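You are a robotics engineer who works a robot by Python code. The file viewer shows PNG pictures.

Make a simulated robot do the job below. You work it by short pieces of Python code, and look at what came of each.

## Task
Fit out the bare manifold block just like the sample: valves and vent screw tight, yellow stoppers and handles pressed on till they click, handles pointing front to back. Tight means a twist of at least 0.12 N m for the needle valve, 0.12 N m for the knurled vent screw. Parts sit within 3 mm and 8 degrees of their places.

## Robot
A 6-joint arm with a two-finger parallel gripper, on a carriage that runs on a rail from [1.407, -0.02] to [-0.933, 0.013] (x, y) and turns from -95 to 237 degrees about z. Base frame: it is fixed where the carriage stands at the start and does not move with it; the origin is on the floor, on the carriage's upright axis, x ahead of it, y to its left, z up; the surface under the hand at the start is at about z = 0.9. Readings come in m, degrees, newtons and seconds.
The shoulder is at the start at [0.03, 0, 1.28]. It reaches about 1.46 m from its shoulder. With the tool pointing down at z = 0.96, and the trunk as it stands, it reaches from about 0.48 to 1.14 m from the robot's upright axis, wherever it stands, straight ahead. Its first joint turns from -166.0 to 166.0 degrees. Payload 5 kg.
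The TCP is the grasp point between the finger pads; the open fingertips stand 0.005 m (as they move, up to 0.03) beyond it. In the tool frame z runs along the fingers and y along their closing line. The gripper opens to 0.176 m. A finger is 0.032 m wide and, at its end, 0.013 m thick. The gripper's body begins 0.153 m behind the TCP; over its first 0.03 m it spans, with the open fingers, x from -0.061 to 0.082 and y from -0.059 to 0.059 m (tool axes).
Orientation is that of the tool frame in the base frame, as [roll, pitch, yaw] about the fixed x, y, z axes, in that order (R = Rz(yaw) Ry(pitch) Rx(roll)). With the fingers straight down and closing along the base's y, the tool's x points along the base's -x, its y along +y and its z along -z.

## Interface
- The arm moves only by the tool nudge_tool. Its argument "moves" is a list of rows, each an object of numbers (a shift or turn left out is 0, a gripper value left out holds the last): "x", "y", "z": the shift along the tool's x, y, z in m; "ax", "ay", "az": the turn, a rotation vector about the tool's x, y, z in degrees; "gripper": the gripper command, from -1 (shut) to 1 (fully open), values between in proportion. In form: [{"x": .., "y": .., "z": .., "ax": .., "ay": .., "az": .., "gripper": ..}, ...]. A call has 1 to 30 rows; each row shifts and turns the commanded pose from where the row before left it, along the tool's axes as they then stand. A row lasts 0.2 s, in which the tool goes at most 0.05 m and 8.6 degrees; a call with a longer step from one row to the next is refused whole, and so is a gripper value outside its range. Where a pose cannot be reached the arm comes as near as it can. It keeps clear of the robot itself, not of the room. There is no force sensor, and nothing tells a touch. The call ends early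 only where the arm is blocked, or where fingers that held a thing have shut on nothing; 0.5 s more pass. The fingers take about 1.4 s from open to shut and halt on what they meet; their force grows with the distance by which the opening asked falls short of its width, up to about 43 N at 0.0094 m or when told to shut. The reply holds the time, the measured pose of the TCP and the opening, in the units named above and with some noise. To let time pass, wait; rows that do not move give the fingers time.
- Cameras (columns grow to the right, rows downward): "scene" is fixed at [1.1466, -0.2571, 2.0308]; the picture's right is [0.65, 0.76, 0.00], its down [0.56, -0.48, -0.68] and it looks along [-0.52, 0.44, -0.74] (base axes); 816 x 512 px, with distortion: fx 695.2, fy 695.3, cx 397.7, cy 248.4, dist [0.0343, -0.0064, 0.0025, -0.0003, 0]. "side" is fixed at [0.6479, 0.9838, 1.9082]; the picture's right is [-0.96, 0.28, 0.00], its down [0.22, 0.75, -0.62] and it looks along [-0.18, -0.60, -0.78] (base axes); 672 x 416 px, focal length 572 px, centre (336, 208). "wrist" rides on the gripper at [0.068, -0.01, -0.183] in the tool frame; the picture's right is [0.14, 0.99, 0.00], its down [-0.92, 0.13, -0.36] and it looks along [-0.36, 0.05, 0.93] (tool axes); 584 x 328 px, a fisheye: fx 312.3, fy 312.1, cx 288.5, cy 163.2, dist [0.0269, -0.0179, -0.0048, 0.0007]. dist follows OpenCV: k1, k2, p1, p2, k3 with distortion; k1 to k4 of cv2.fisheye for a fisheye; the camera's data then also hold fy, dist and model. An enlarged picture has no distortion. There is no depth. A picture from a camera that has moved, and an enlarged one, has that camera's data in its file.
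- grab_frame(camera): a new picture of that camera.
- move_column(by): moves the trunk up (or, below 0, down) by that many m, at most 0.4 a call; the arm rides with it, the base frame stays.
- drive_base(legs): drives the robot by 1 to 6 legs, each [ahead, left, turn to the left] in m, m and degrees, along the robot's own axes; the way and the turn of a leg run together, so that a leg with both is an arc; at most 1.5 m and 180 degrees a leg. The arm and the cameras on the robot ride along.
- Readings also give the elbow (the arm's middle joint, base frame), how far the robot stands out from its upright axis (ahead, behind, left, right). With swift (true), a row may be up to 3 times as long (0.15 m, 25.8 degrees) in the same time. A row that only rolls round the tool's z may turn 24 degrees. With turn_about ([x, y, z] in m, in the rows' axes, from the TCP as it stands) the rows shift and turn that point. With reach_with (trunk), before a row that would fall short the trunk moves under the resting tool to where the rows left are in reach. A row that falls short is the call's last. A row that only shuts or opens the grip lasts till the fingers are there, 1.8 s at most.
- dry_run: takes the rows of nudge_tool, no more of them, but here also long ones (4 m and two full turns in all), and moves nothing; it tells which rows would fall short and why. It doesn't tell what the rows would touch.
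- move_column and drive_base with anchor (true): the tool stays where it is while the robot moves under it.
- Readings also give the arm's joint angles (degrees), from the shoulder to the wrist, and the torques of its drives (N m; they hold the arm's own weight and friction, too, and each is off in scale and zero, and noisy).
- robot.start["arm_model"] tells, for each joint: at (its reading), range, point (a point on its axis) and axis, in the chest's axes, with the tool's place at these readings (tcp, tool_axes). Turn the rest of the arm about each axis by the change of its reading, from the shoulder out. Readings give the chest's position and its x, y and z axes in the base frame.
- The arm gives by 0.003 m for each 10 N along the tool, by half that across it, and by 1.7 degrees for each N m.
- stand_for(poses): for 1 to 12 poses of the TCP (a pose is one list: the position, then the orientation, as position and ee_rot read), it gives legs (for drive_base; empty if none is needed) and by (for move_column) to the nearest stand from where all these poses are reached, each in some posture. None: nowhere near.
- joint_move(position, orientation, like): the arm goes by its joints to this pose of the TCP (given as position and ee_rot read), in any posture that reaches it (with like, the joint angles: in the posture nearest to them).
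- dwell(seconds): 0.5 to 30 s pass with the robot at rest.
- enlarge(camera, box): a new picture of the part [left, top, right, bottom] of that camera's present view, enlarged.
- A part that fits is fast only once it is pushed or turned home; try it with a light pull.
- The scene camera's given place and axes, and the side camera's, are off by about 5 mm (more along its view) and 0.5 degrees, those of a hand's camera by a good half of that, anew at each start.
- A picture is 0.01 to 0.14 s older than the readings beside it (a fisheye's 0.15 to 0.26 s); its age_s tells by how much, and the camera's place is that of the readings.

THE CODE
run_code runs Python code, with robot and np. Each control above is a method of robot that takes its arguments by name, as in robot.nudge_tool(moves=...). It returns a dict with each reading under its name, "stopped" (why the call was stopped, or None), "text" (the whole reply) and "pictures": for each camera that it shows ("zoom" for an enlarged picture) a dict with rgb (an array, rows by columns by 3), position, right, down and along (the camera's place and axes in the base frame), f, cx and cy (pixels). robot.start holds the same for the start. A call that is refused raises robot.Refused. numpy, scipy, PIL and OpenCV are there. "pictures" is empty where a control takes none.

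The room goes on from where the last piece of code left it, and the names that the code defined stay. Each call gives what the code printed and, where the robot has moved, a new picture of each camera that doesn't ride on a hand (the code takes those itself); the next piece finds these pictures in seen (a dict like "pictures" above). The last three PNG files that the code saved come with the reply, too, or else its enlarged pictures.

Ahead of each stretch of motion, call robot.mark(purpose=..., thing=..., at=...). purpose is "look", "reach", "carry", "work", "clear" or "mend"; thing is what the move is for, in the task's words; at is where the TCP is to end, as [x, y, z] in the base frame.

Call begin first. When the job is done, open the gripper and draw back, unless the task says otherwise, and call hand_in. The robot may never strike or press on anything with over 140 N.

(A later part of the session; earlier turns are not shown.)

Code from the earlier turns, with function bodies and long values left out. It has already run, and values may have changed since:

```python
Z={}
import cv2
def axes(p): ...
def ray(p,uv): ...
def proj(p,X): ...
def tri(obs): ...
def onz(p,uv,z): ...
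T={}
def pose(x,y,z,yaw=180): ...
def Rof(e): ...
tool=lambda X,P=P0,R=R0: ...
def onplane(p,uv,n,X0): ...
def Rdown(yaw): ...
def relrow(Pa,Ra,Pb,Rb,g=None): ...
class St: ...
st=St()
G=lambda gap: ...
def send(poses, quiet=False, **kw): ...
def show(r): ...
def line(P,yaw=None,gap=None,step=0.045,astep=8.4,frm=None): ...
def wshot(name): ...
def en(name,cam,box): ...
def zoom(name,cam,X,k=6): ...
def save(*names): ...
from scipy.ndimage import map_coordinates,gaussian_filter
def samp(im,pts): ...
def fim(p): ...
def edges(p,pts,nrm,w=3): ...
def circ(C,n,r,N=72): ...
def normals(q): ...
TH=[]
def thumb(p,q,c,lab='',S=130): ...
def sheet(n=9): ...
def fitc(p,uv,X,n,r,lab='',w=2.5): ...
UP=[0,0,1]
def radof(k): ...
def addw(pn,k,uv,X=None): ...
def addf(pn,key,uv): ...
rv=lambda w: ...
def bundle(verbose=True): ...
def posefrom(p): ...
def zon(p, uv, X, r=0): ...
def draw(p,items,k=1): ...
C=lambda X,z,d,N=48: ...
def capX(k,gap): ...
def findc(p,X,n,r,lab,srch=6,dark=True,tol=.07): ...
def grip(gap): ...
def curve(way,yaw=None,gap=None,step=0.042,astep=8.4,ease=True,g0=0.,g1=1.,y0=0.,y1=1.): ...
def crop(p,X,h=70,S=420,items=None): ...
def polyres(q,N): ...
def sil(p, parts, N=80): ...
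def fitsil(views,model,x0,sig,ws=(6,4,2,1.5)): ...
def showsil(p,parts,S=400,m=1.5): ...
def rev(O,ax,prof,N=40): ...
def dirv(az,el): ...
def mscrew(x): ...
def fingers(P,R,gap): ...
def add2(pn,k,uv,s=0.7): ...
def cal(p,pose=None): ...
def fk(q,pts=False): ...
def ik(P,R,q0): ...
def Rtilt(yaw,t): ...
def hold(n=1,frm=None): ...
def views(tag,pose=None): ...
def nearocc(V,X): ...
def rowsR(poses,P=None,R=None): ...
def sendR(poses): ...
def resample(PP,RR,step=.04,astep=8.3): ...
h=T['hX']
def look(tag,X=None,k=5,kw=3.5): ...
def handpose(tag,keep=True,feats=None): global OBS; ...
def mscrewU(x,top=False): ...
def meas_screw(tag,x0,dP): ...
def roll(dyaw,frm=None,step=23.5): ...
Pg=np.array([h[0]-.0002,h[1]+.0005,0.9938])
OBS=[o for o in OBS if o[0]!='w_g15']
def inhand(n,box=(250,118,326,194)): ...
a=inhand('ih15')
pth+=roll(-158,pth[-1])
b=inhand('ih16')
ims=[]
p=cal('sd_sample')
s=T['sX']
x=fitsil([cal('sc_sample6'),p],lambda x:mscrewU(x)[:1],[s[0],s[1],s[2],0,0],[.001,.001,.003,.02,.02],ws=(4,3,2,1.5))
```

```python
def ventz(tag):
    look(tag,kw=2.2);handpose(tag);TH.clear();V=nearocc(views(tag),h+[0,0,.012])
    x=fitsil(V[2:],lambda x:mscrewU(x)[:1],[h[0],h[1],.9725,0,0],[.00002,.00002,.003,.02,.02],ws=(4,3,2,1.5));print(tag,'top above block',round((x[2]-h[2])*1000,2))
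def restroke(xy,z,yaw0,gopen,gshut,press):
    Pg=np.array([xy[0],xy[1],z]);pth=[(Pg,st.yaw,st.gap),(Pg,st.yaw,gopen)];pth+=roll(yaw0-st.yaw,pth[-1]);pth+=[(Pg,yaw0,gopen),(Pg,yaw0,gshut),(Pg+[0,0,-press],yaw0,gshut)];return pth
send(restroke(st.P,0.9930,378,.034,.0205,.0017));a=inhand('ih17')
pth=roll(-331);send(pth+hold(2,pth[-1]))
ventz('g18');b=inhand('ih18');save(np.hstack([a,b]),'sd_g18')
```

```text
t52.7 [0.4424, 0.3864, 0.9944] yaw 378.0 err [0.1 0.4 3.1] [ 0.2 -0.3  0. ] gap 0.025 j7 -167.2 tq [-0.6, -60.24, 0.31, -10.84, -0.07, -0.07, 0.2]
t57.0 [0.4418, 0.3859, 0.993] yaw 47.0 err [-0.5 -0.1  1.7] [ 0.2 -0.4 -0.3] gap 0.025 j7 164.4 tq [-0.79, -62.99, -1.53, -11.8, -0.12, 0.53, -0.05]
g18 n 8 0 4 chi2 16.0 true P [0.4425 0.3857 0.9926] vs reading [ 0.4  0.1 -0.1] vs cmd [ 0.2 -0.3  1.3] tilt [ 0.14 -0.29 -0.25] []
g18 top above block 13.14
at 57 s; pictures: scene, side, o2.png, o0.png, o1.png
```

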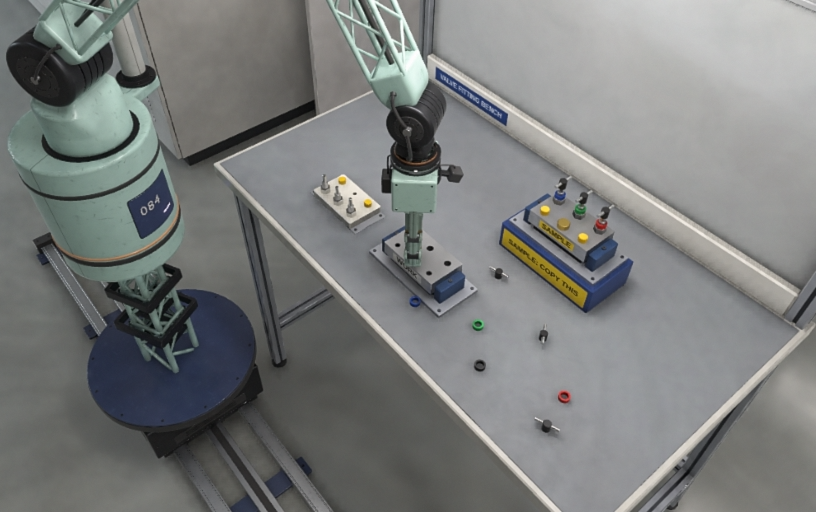

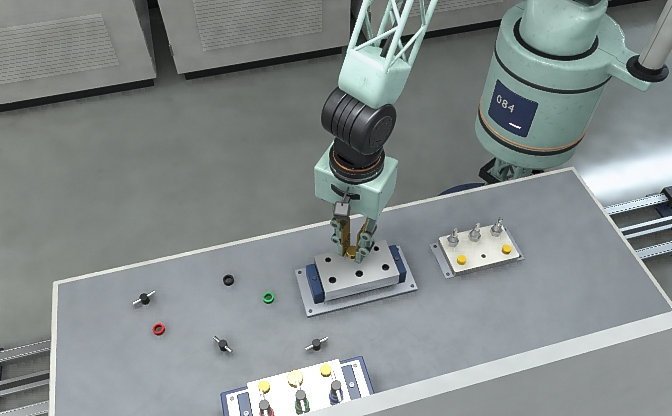

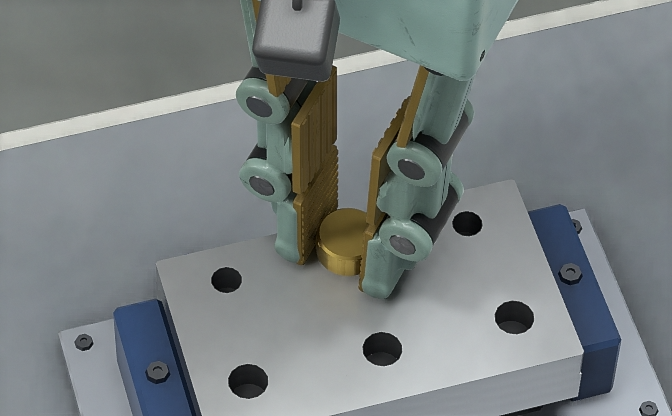

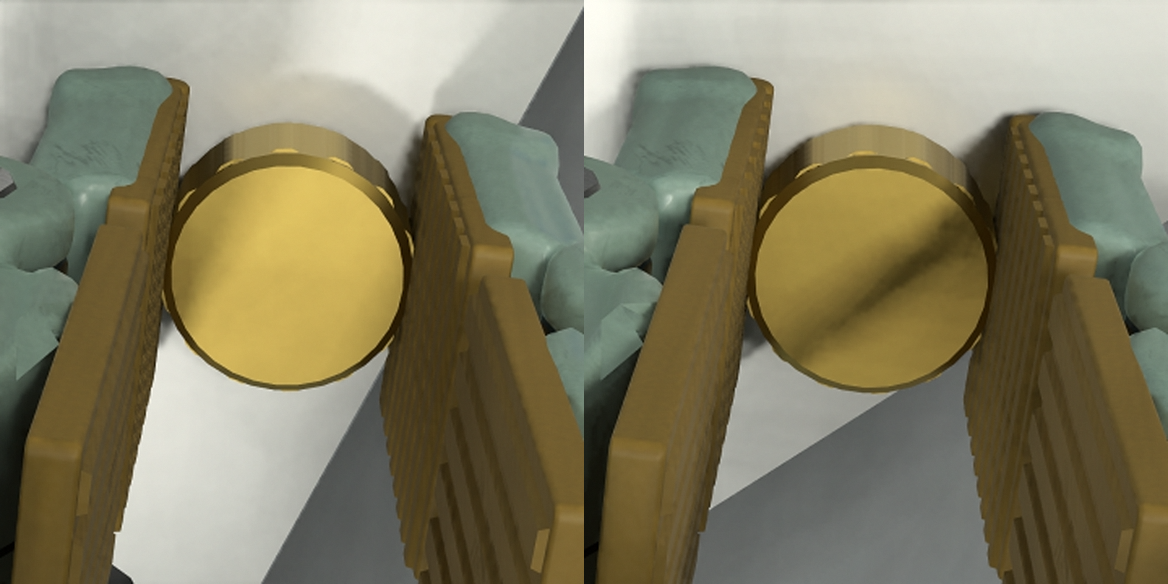

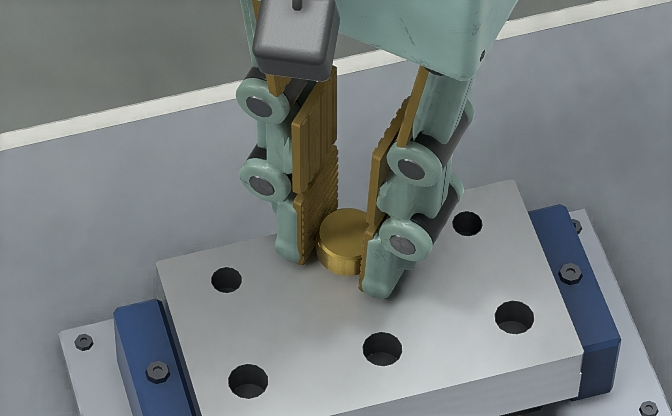

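```python
def ribs(n):
    p=cal(n,(np.zeros(3),np.eye(3)));z=.0200;X=np.array([0,0,z]);c,r=fitc(p,np.array([288,272.]),X,UP,.0115,'',w=6);TH.clear()
    X=onz(p,c,z);t=np.radians(np.arange(-60,60.1,1.));q=proj(p,X+np.c_[.01262*np.cos(t),.01262*np.sin(t),0*t+.0012]);v=samp(fim(p),q)[:,0];v=v-gaussian_filter(v,10)
    N=15;F=(v*np.hanning(len(v))*np.exp(1j*N*t)).sum();return round(np.degrees(np.angle(F))/N,1),round(abs(F)/60,1)
print([ribs(n) for n in('ih15','ih16','ih17','ih18')])
send(restroke(st.P,0.9915,378,.034,.0205,.0012));a=inhand('ih19');print(ribs('ih19'))
pth=roll(-165);send(pth+hold(1,pth[-1]));b=inhand('ih20');print(ribs('ih20'))
ventz('g20');save(np.hstack([a,b]),'sd_g20')
```

```text
[(np.float64(-4.1), np.float64(10.1)), (np.float64(-3.9), np.float64(2.4)), (np.float64(-8.0), np.float64(13.3)), (np.float64(-11.4), np.float64(6.0))]
t62.5 [0.4414, 0.3859, 0.9926] yaw 378.0 err [-0.9 -0.1  2.3] [-0.  -0.2 -0. ] gap 0.025 j7 -166.7 tq [0.19, -60.49, 0.15, -11.33, -0.17, 0.05, 0.22]
(np.float64(11.5), np.float64(8.0))
t64.8 [0.4421, 0.3878, 0.9911] yaw 213.0 err [-0.2  1.8  0.8] [ 0.  -0.4 -0.2] gap 0.025 j7 -1.5 tq [2.28, -62.41, 1.28, -10.51, -0.32, 1.59, 0.08]
(np.float64(11.6), np.float64(11.3))
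g20 n 7 0 4 chi2 26.9 true P [0.4429 0.3858 0.9909] vs reading [ 0.4 -1.7 -0.6] vs cmd [ 0.6 -0.3  0.6] tilt [ 0.11 -0.35 -0.15] [('w_g20', 'hV3', array([1.6, 0.4]))]
g20 top above block 12.65
at 65 s; pictures: scene, side, o2.png, o0.png, o1.png
```

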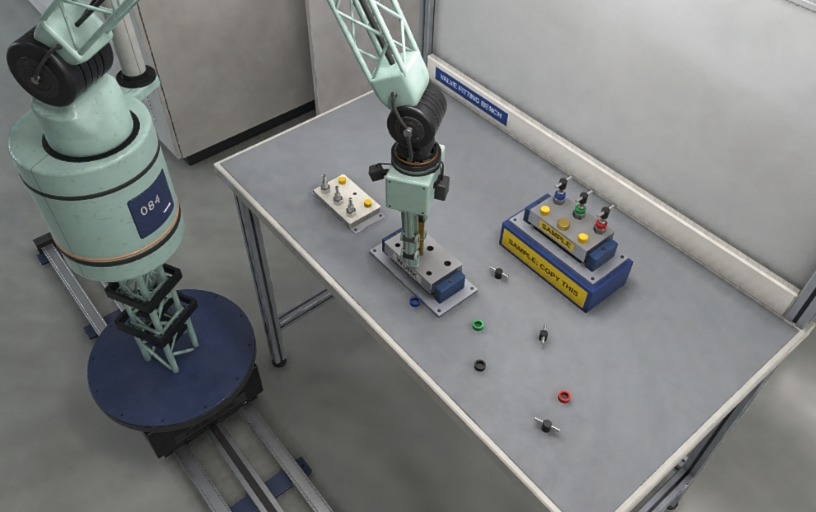

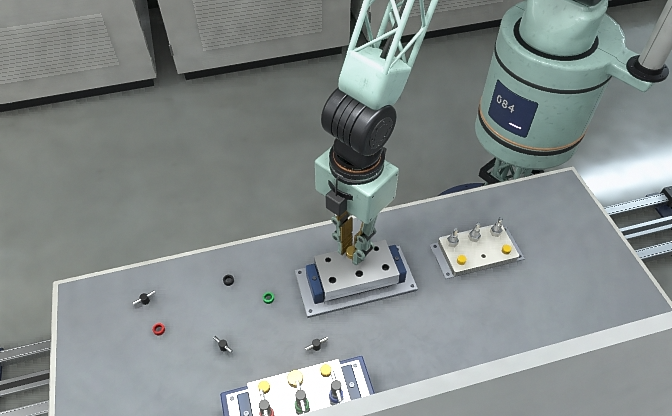

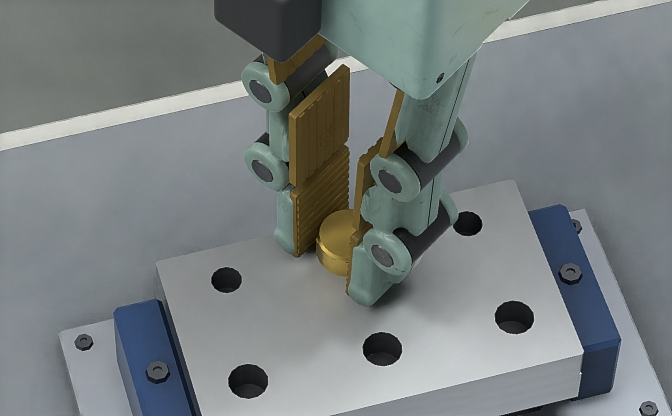

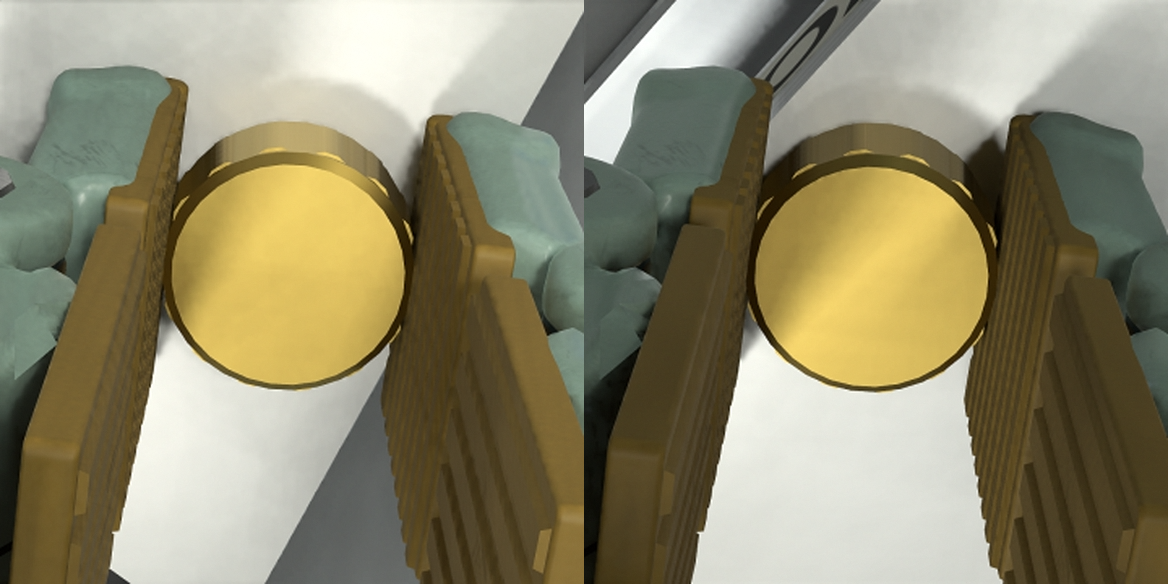

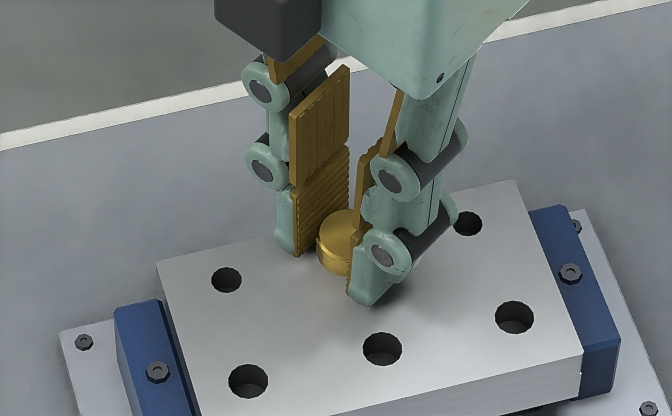

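```python
ims=[Z['ih20']['rgb']];ph0=ribs('ih20')[0]
for i in range(3):
    send(roll(-55,step=19));ims.append(inhand('ih21_%d'%i));ph=ribs('ih21_%d'%i);d=(ph[0]-ph0+12)%24-12;print(ph,d);ph0=ph[0]
    if abs(d)>3 or st.r['joint torques'][6]>0.45: break
ventz('g21');save(np.hstack([cv2.resize(i[80:420,120:460],(340,340)) for i in ims]),'sd_g21')
```

```text
t66.0 [0.4422, 0.3873, 0.9909] yaw 158.0 err [-0.1  1.3  0.6] [ 0.2 -0.1 -0.1] gap 0.025 j7 52.7 tq [-0.29, -62.76, -0.25, -11.78, -0.54, 0.27, 0.52]
(np.float64(10.4), np.float64(11.6)) -1.1999999999999993
g21 n 8 4 0 chi2 16.2 true P [0.4429 0.3855 0.9911] vs reading [-0.1 -1.2  0.2] vs cmd [ 0.6 -0.5  0.8] tilt [ 0.16 -0.07 -0.09] []
g21 top above block 13.12
at 66 s; pictures: scene, side, o2.png, o0.png, o1.png
```

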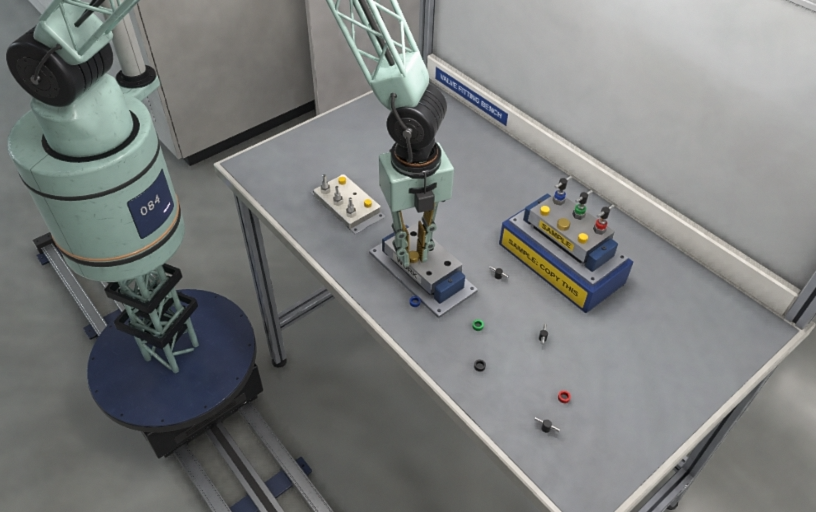

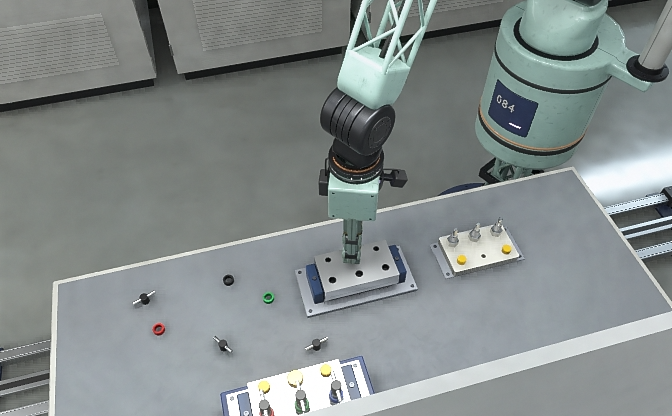

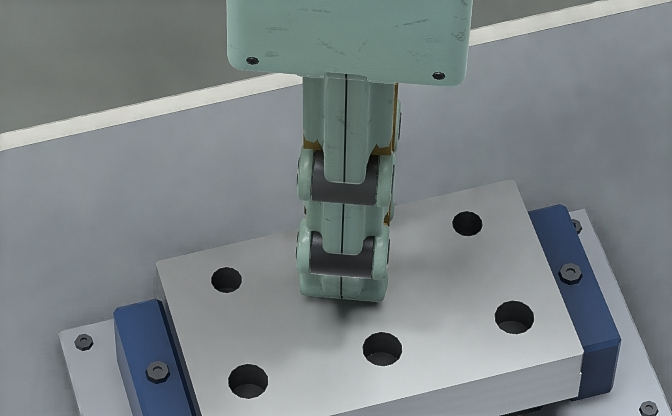

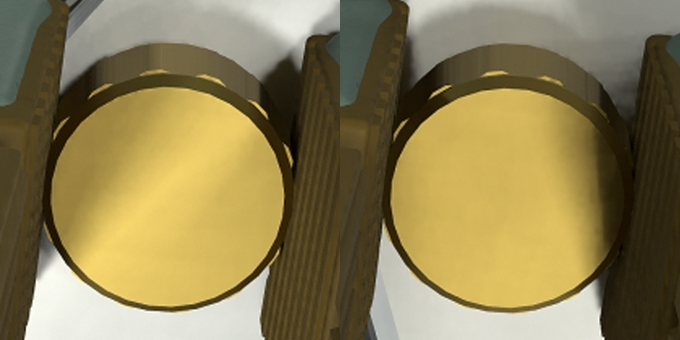

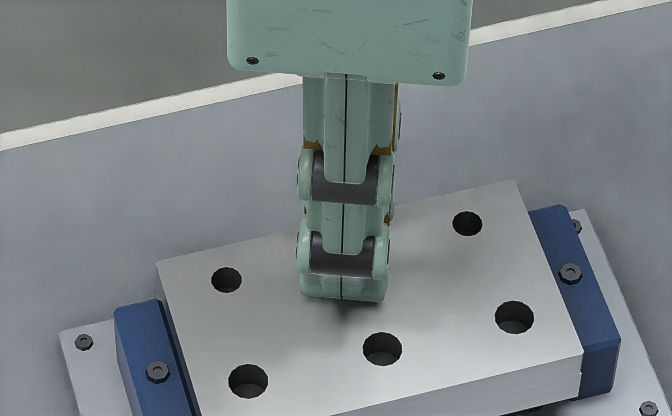

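```python
pth=roll(-9);send(pth+hold(1,pth[-1]));ims.append(inhand('ih22'));print(ribs('ih22'))
look('g22',kw=2.2);handpose('g22');TH.clear()
save(np.hstack([cv2.resize(i[80:420,120:460],(340,340)) for i in ims]),np.hstack([crop(cal('sc_'+t),h+[0,0,.008],45,450,[C(h,h[2]+.012,.0236,30)]) for t in('g21','g22')]))
```

```text
t66.5 [0.442, 0.3874, 0.9908] yaw 149.0 err [-0.3  1.4  0.5] [-0.  -0.4  0. ] gap 0.025 j7 62.6 tq [-2.39, -62.07, -0.23, -11.6, 0.7, 0.55, -0.29]
(np.float64(9.8), np.float64(8.0))
g22 n 5 4 0 chi2 23.0 true P [0.4419 0.3865 0.9897] vs reading [-0.6 -0.5 -0.7] vs cmd [-0.4  0.4 -0.6] tilt [-0.03 -0.42 -0.01] [('w_g22', 'hV2', array([-3.5, -4.5]))]
at 66 s; pictures: scene, side, o2.png, o0.png, o1.png
```

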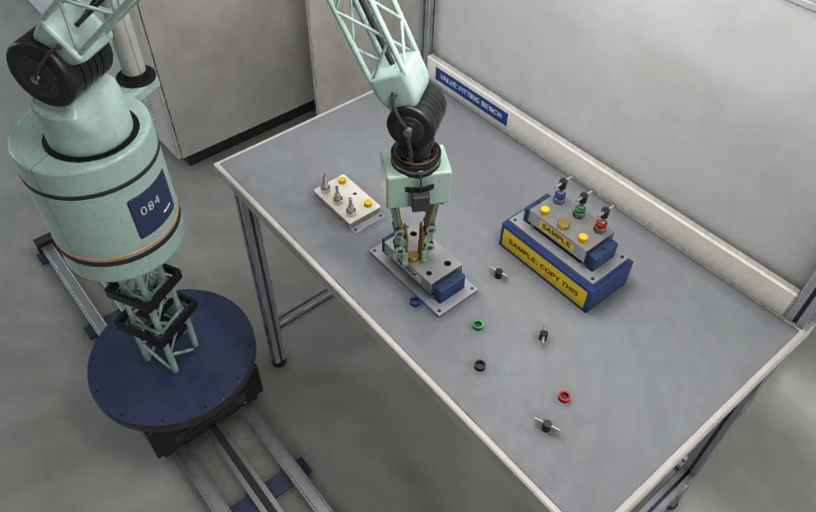

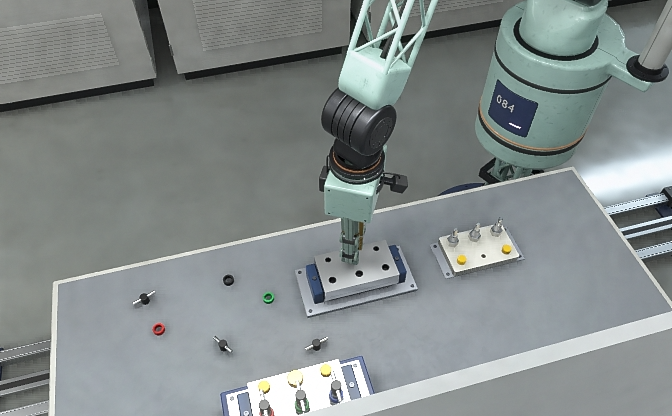

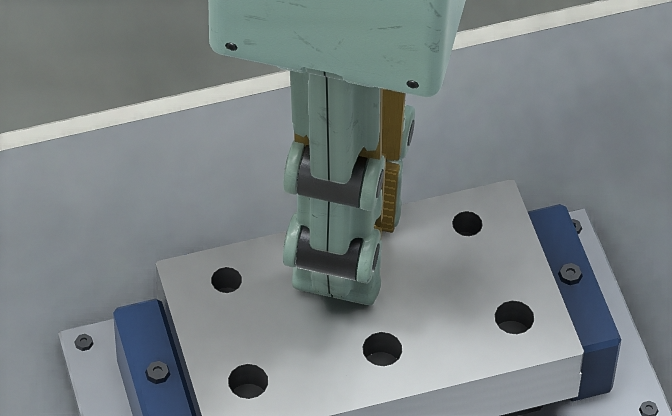

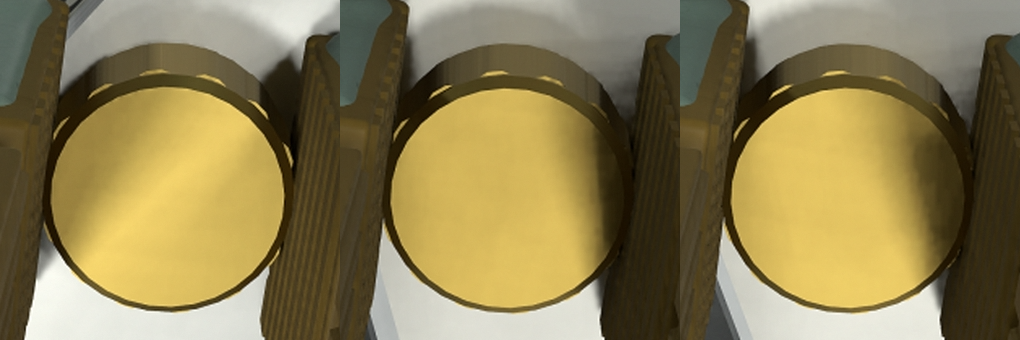

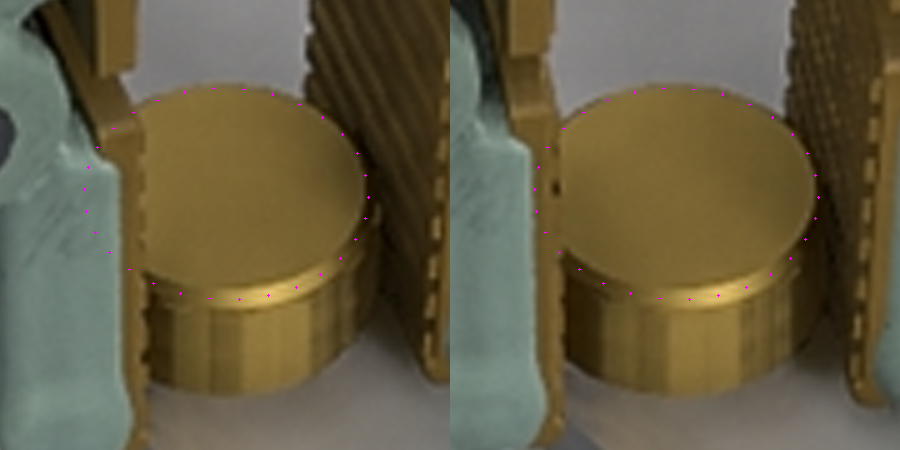

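```python
ims=[Z['ih22']['rgb']];ph0=ribs('ih22')[0]
for i in range(2):
    pth=roll(-53,step=19);send(pth+hold(1,pth[-1]));ims.append(inhand('ih23_%d'%i));ph=ribs('ih23_%d'%i);d=(ph[0]-ph0+12)%24-12;print(ph,d);ph0=ph[0]
    if abs(d)>3: break
ventz('g23');save(np.hstack([cv2.resize(i[80:420,120:460],(340,340)) for i in ims]),'sd_g23')
```

```text
t67.4 [0.4422, 0.386, 0.9906] yaw 96.0 err [-0.1 -0.   0.3] [ 0.  -0.1 -0.4] gap 0.025 j7 115.5 tq [0.59, -64.6, 0.38, -9.57, -0.12, 1.37, 0.18]
(np.float64(-3.9), np.float64(4.1)) 10.299999999999997
g23 n 12 4 4 chi2 97.9 true P [0.4425 0.3853 0.9909] vs reading [-0.3 -0.1  0.4] vs cmd [ 0.2 -0.7  0.6] tilt [-0.05 -0.08 -0.34] [('w_g23', 'hV1', array([-8.4,  6. ])), ('w_g23', 'hV2', array([-6.4, -2.3])), ('w_g23', 'hV3', array([-3.1, -9.8])), ('w_g23', 'hS1', array([-1.1,  6.3]))]
g23 top above block 12.14
at 67 s; pictures: scene, side, o2.png, o0.png, o1.png
```

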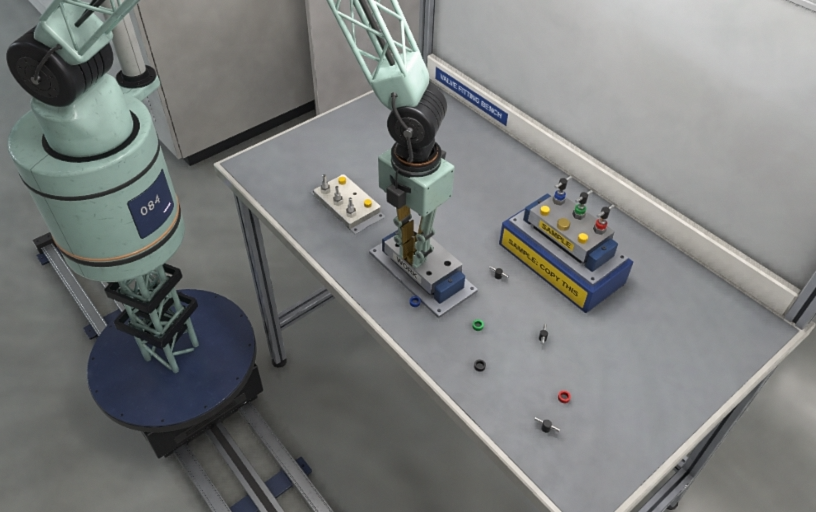

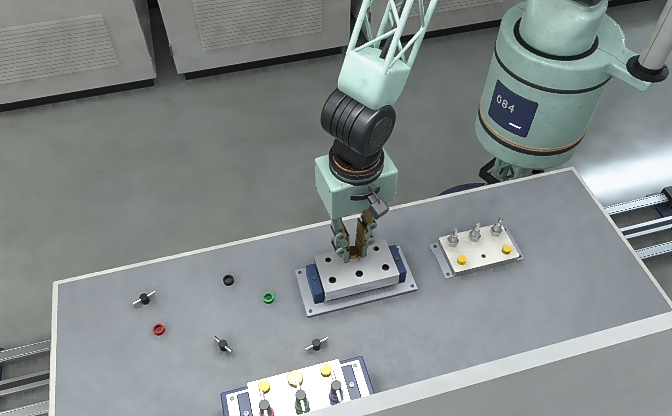

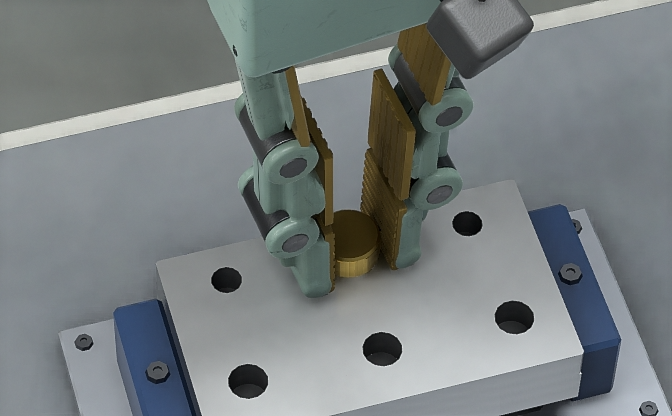

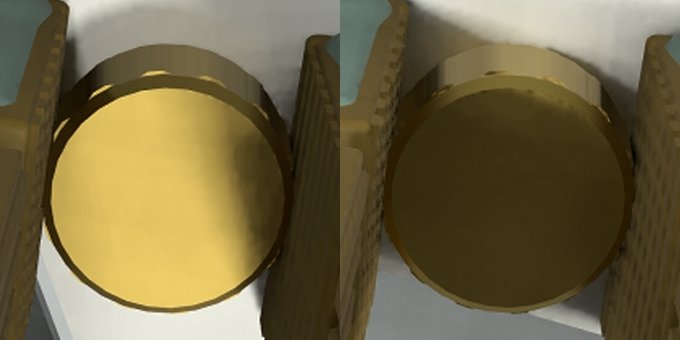

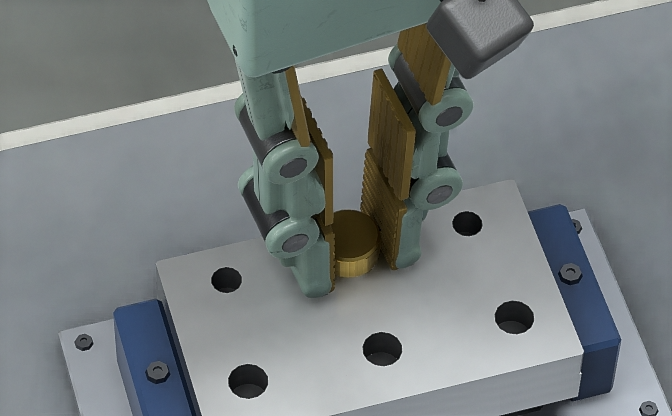

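```python
OBS=[o for o in OBS if o[0] not in('w_g20','w_g21','w_g22','w_g23')]
pth=roll(-41,step=15);send(pth+hold(2,pth[-1]));ims.append(inhand('ih24'));print(ribs('ih24'))
ventz('g24');save(np.hstack([cv2.resize(i[80:420,120:460],(400,400)) for i in ims]),'sd_g24')
```

```text
t68.5 [0.442, 0.3861, 0.9905] yaw 55.0 err [-0.3  0.1  0.2] [-0.1  0.1 -0.1] gap 0.025 j7 156.3 tq [-1.27, -65.68, 0.14, -11.77, 0.48, 0.5, 0.02]
(np.float64(11.7), np.float64(4.6))
g24 n 8 0 4 chi2 14.6 true P [0.4424 0.3856 0.9909] vs reading [-0.1 -0.6  0.2] vs cmd [ 0.1 -0.4  0.6] tilt [-0.07  0.06 -0.01] []
g24 top above block 11.97
at 69 s; pictures: scene, side, o2.png, o0.png, o1.png
```

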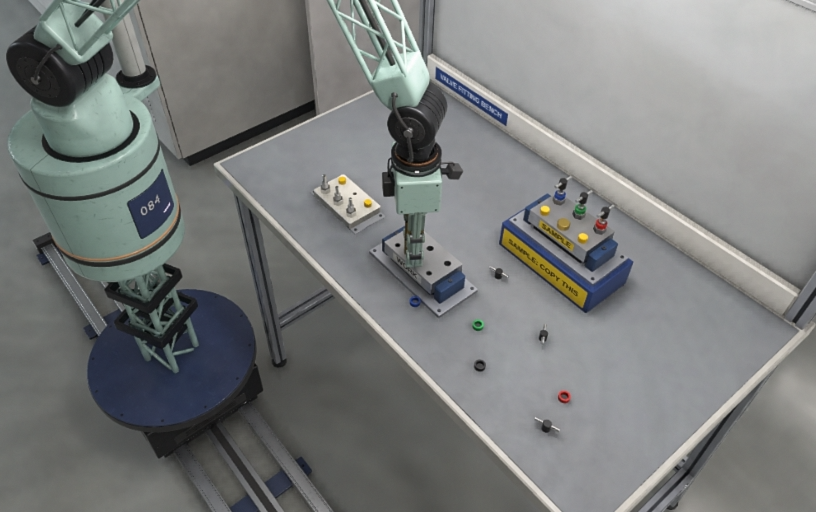

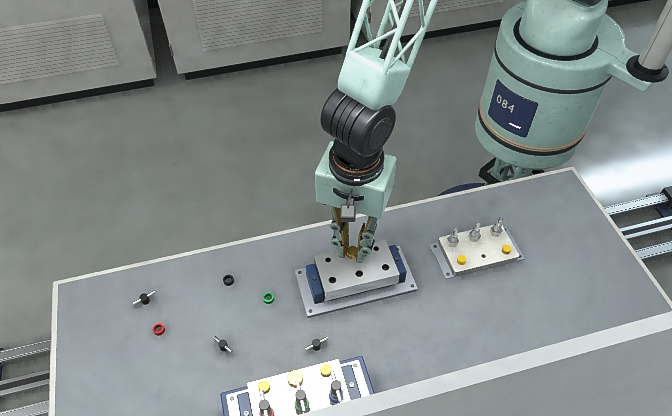

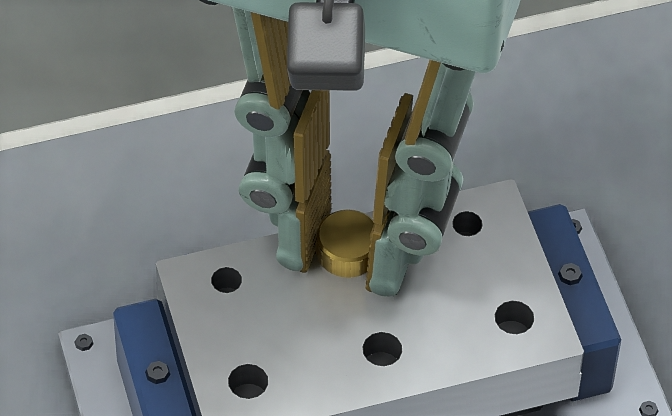

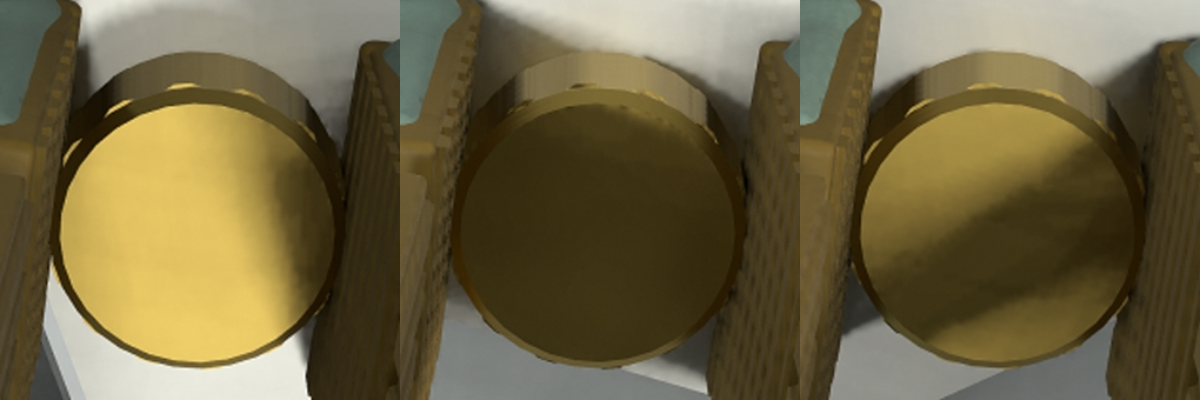

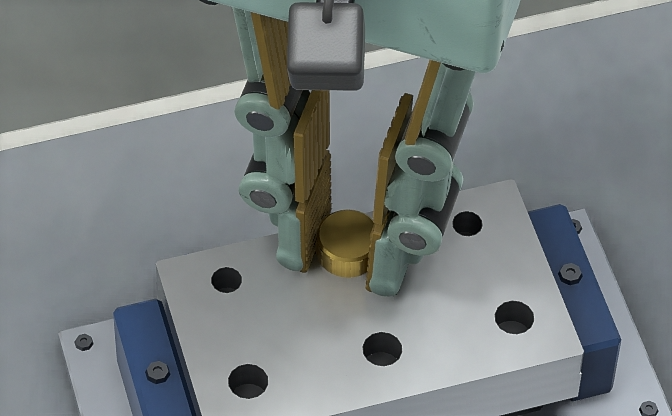

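```python
send(restroke(st.P,0.9915,290,.034,.0205,.001));ims=[inhand('ih25')];print(ribs('ih25'))
pth=roll(-82,step=21);send(pth+hold(2,pth[-1]));ims.append(inhand('ih26'));print(ribs('ih26'))
ventz('g26');save(np.hstack([cv2.resize(i[80:420,120:460],(400,400)) for i in ims]),'sd_g26')
```

```text
t73.3 [0.4423, 0.3879, 0.9922] yaw 290.0 err [0.  1.9 1.7] [-0.  -0.2  0.2] gap 0.025 j7 -79.0 tq [0.14, -64.14, 0.95, -12.24, 0.08, 1.14, 0.18]
(np.float64(-2.5), np.float64(3.2))
t74.7 [0.4409, 0.386, 0.991] yaw 208.0 err [-1.4 -0.   0.5] [-0.  -0.4  0.3] gap 0.025 j7 3.1 tq [1.17, -64.44, -0.52, -11.5, -0.2, 0.63, 0.02]
(np.float64(-11.4), np.float64(18.7))
g26 n 9 2 4 chi2 17.8 true P [0.4426 0.3856 0.9912] vs reading [ 1.2 -0.7 -0.4] vs cmd [ 0.3 -0.4  0.7] tilt [-0.   -0.35  0.3 ] []
g26 top above block 11.9
at 75 s; pictures: scene, side, o2.png, o0.png, o1.png
```

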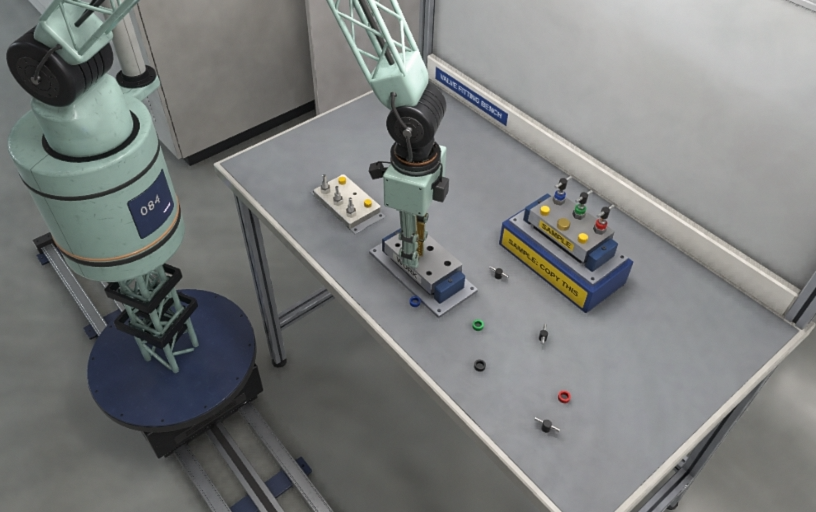

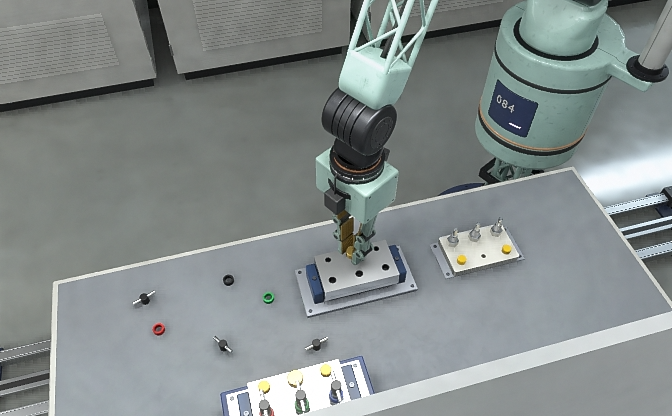

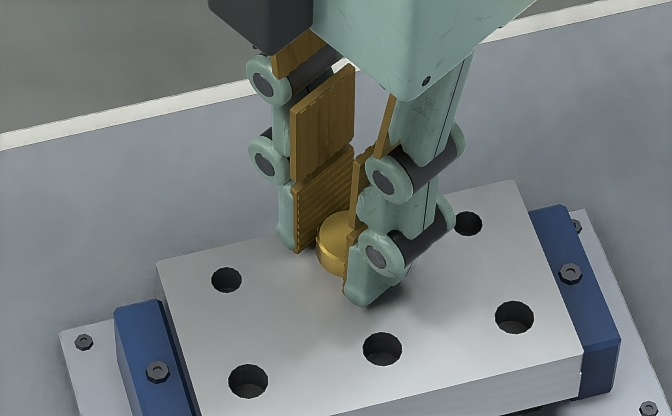

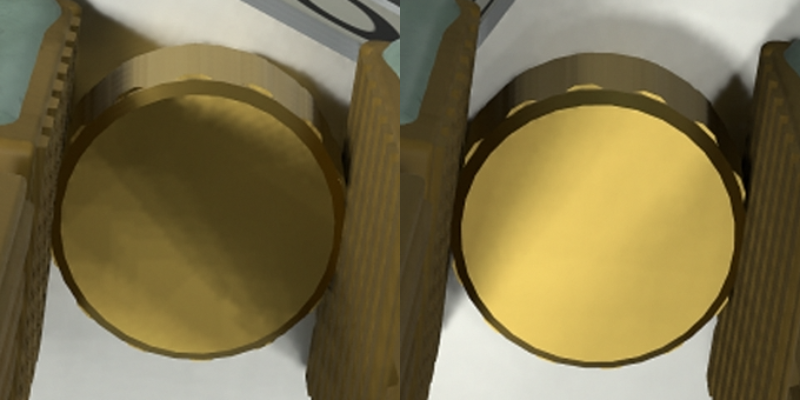

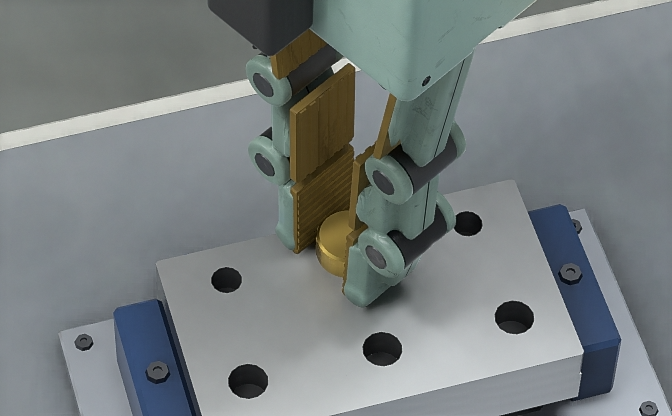

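```python
a=zoom('sdz26','side',h+[0,0,.008],9);ims=[Z['ih26']['rgb']]
pth=roll(-33,step=17);send(pth+hold(2,pth[-1]));ims.append(inhand('ih27'));print(ribs('ih27'))
b=zoom('sdz27','side',h+[0,0,.008],9)
look('g27',kw=2.2);handpose('g27');TH.clear();save(np.hstack([cv2.resize(i[80:420,120:460],(600,600),interpolation=cv2.INTER_CUBIC) for i in ims]),'sc_g27')
```

```text
t75.6 [0.4405, 0.386, 0.9909] yaw 175.0 err [-1.8 -0.   0.4] [0.1 0.2 0.1] gap 0.0253 j7 35.4 tq [-0.9, -64.58, -0.25, -12.17, -0.9, -0.2, 0.5]
(np.float64(0.3), np.float64(1.6))
g27 n 7 4 0 chi2 26.9 true P [0.4422 0.3858 0.991 ] vs reading [ 0.6 -0.8 -0.3] vs cmd [-0.1 -0.2  0.5] tilt [0.14 0.16 0.18] [('w_g27', 'hV1', array([-2.3, -1.8])), ('w_g27', 'hS1', array([-1.8, -0.3]))]
at 76 s; pictures: scene, side, o2.png, o0.png, o1.png
```

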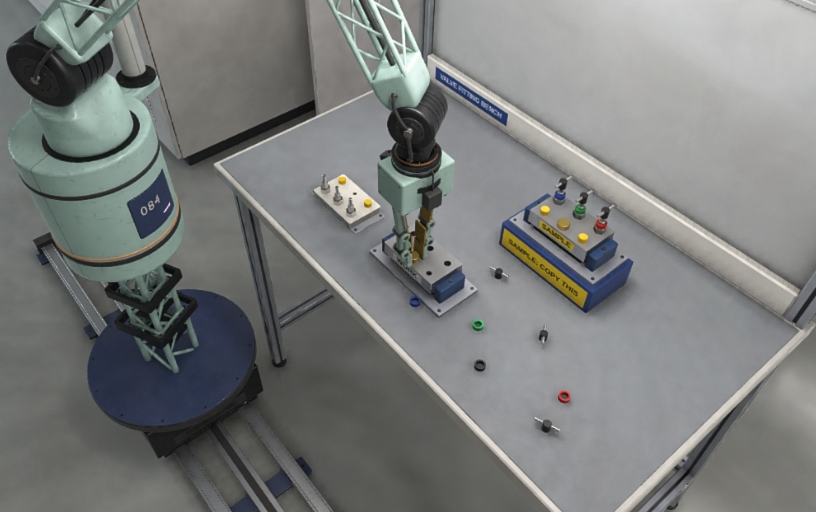

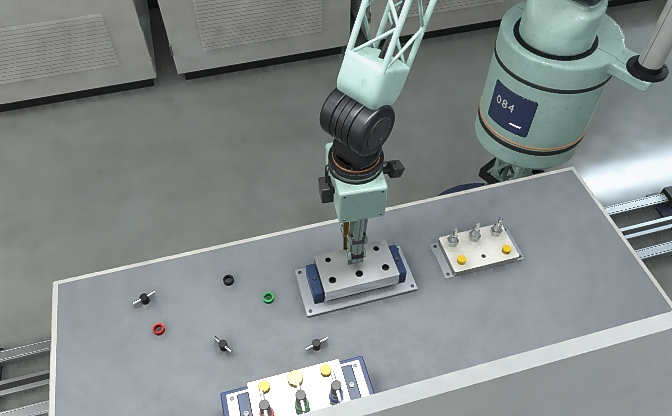

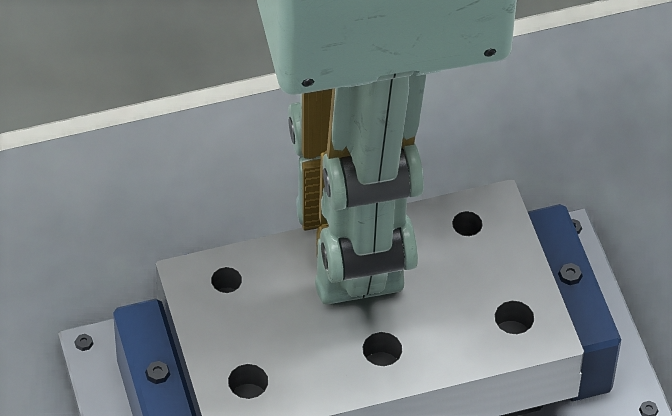

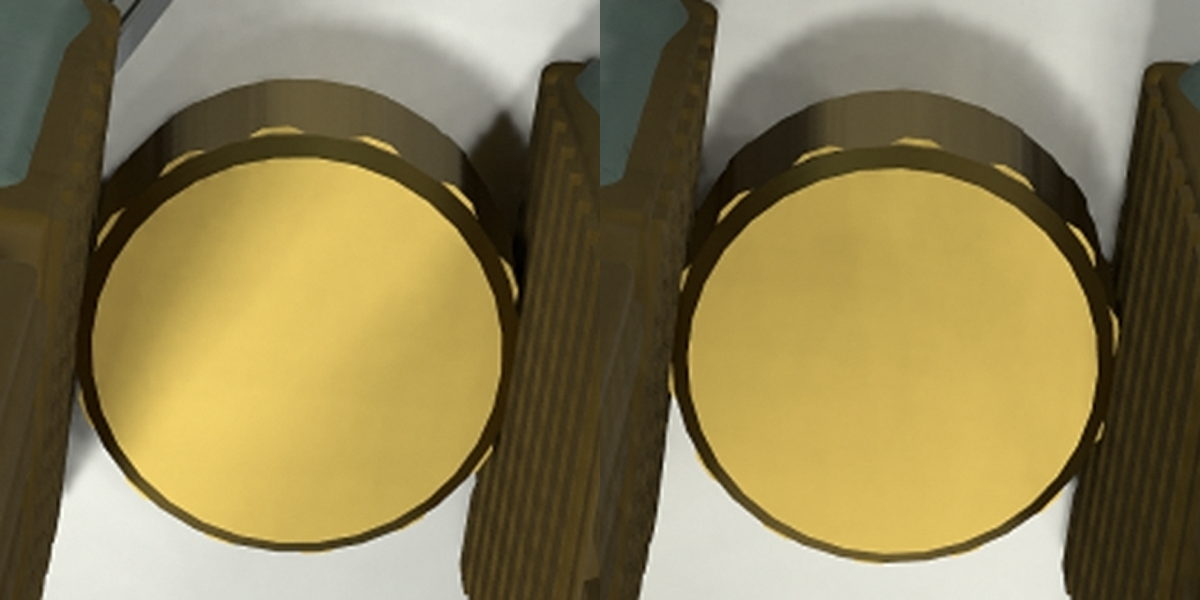

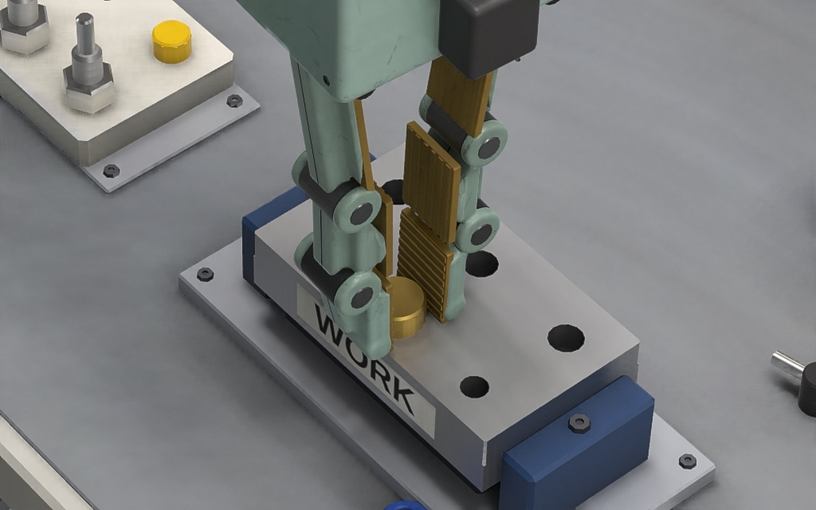

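```python
ims=[Z['ih27']['rgb']]
pth=[(st.P.copy(),st.yaw,.0172)];pth+=roll(-18,pth[-1],step=9);send(pth+hold(2,pth[-1]));ims.append(inhand('ih28'))
look('g28',kw=2.2);handpose('g28');TH.clear();save(np.hstack([cv2.resize(i[80:420,120:460],(600,600),interpolation=cv2.INTER_CUBIC) for i in ims]),np.hstack([crop(cal('sc_'+t),h+[0,0,.008],45,450) for t in('g27','g28')]))
```

```text
t77.0 [0.4415, 0.3874, 0.9909] yaw 157.0 err [-0.8  1.4  0.4] [-0.2 -0.1  0.5] gap 0.0248 j7 53.9 tq [0.56, -65.04, -1.14, -12.4, -0.01, 0.27, 0.37]
g28 n 7 4 0 chi2 12.1 true P [0.4419 0.386  0.991 ] vs reading [ 0.2 -1.5 -0.3] vs cmd [-0.3  0.   0.5] tilt [-0.12 -0.22  0.57] []
at 77 s; pictures: scene, side, o2.png, o0.png, o1.png
```

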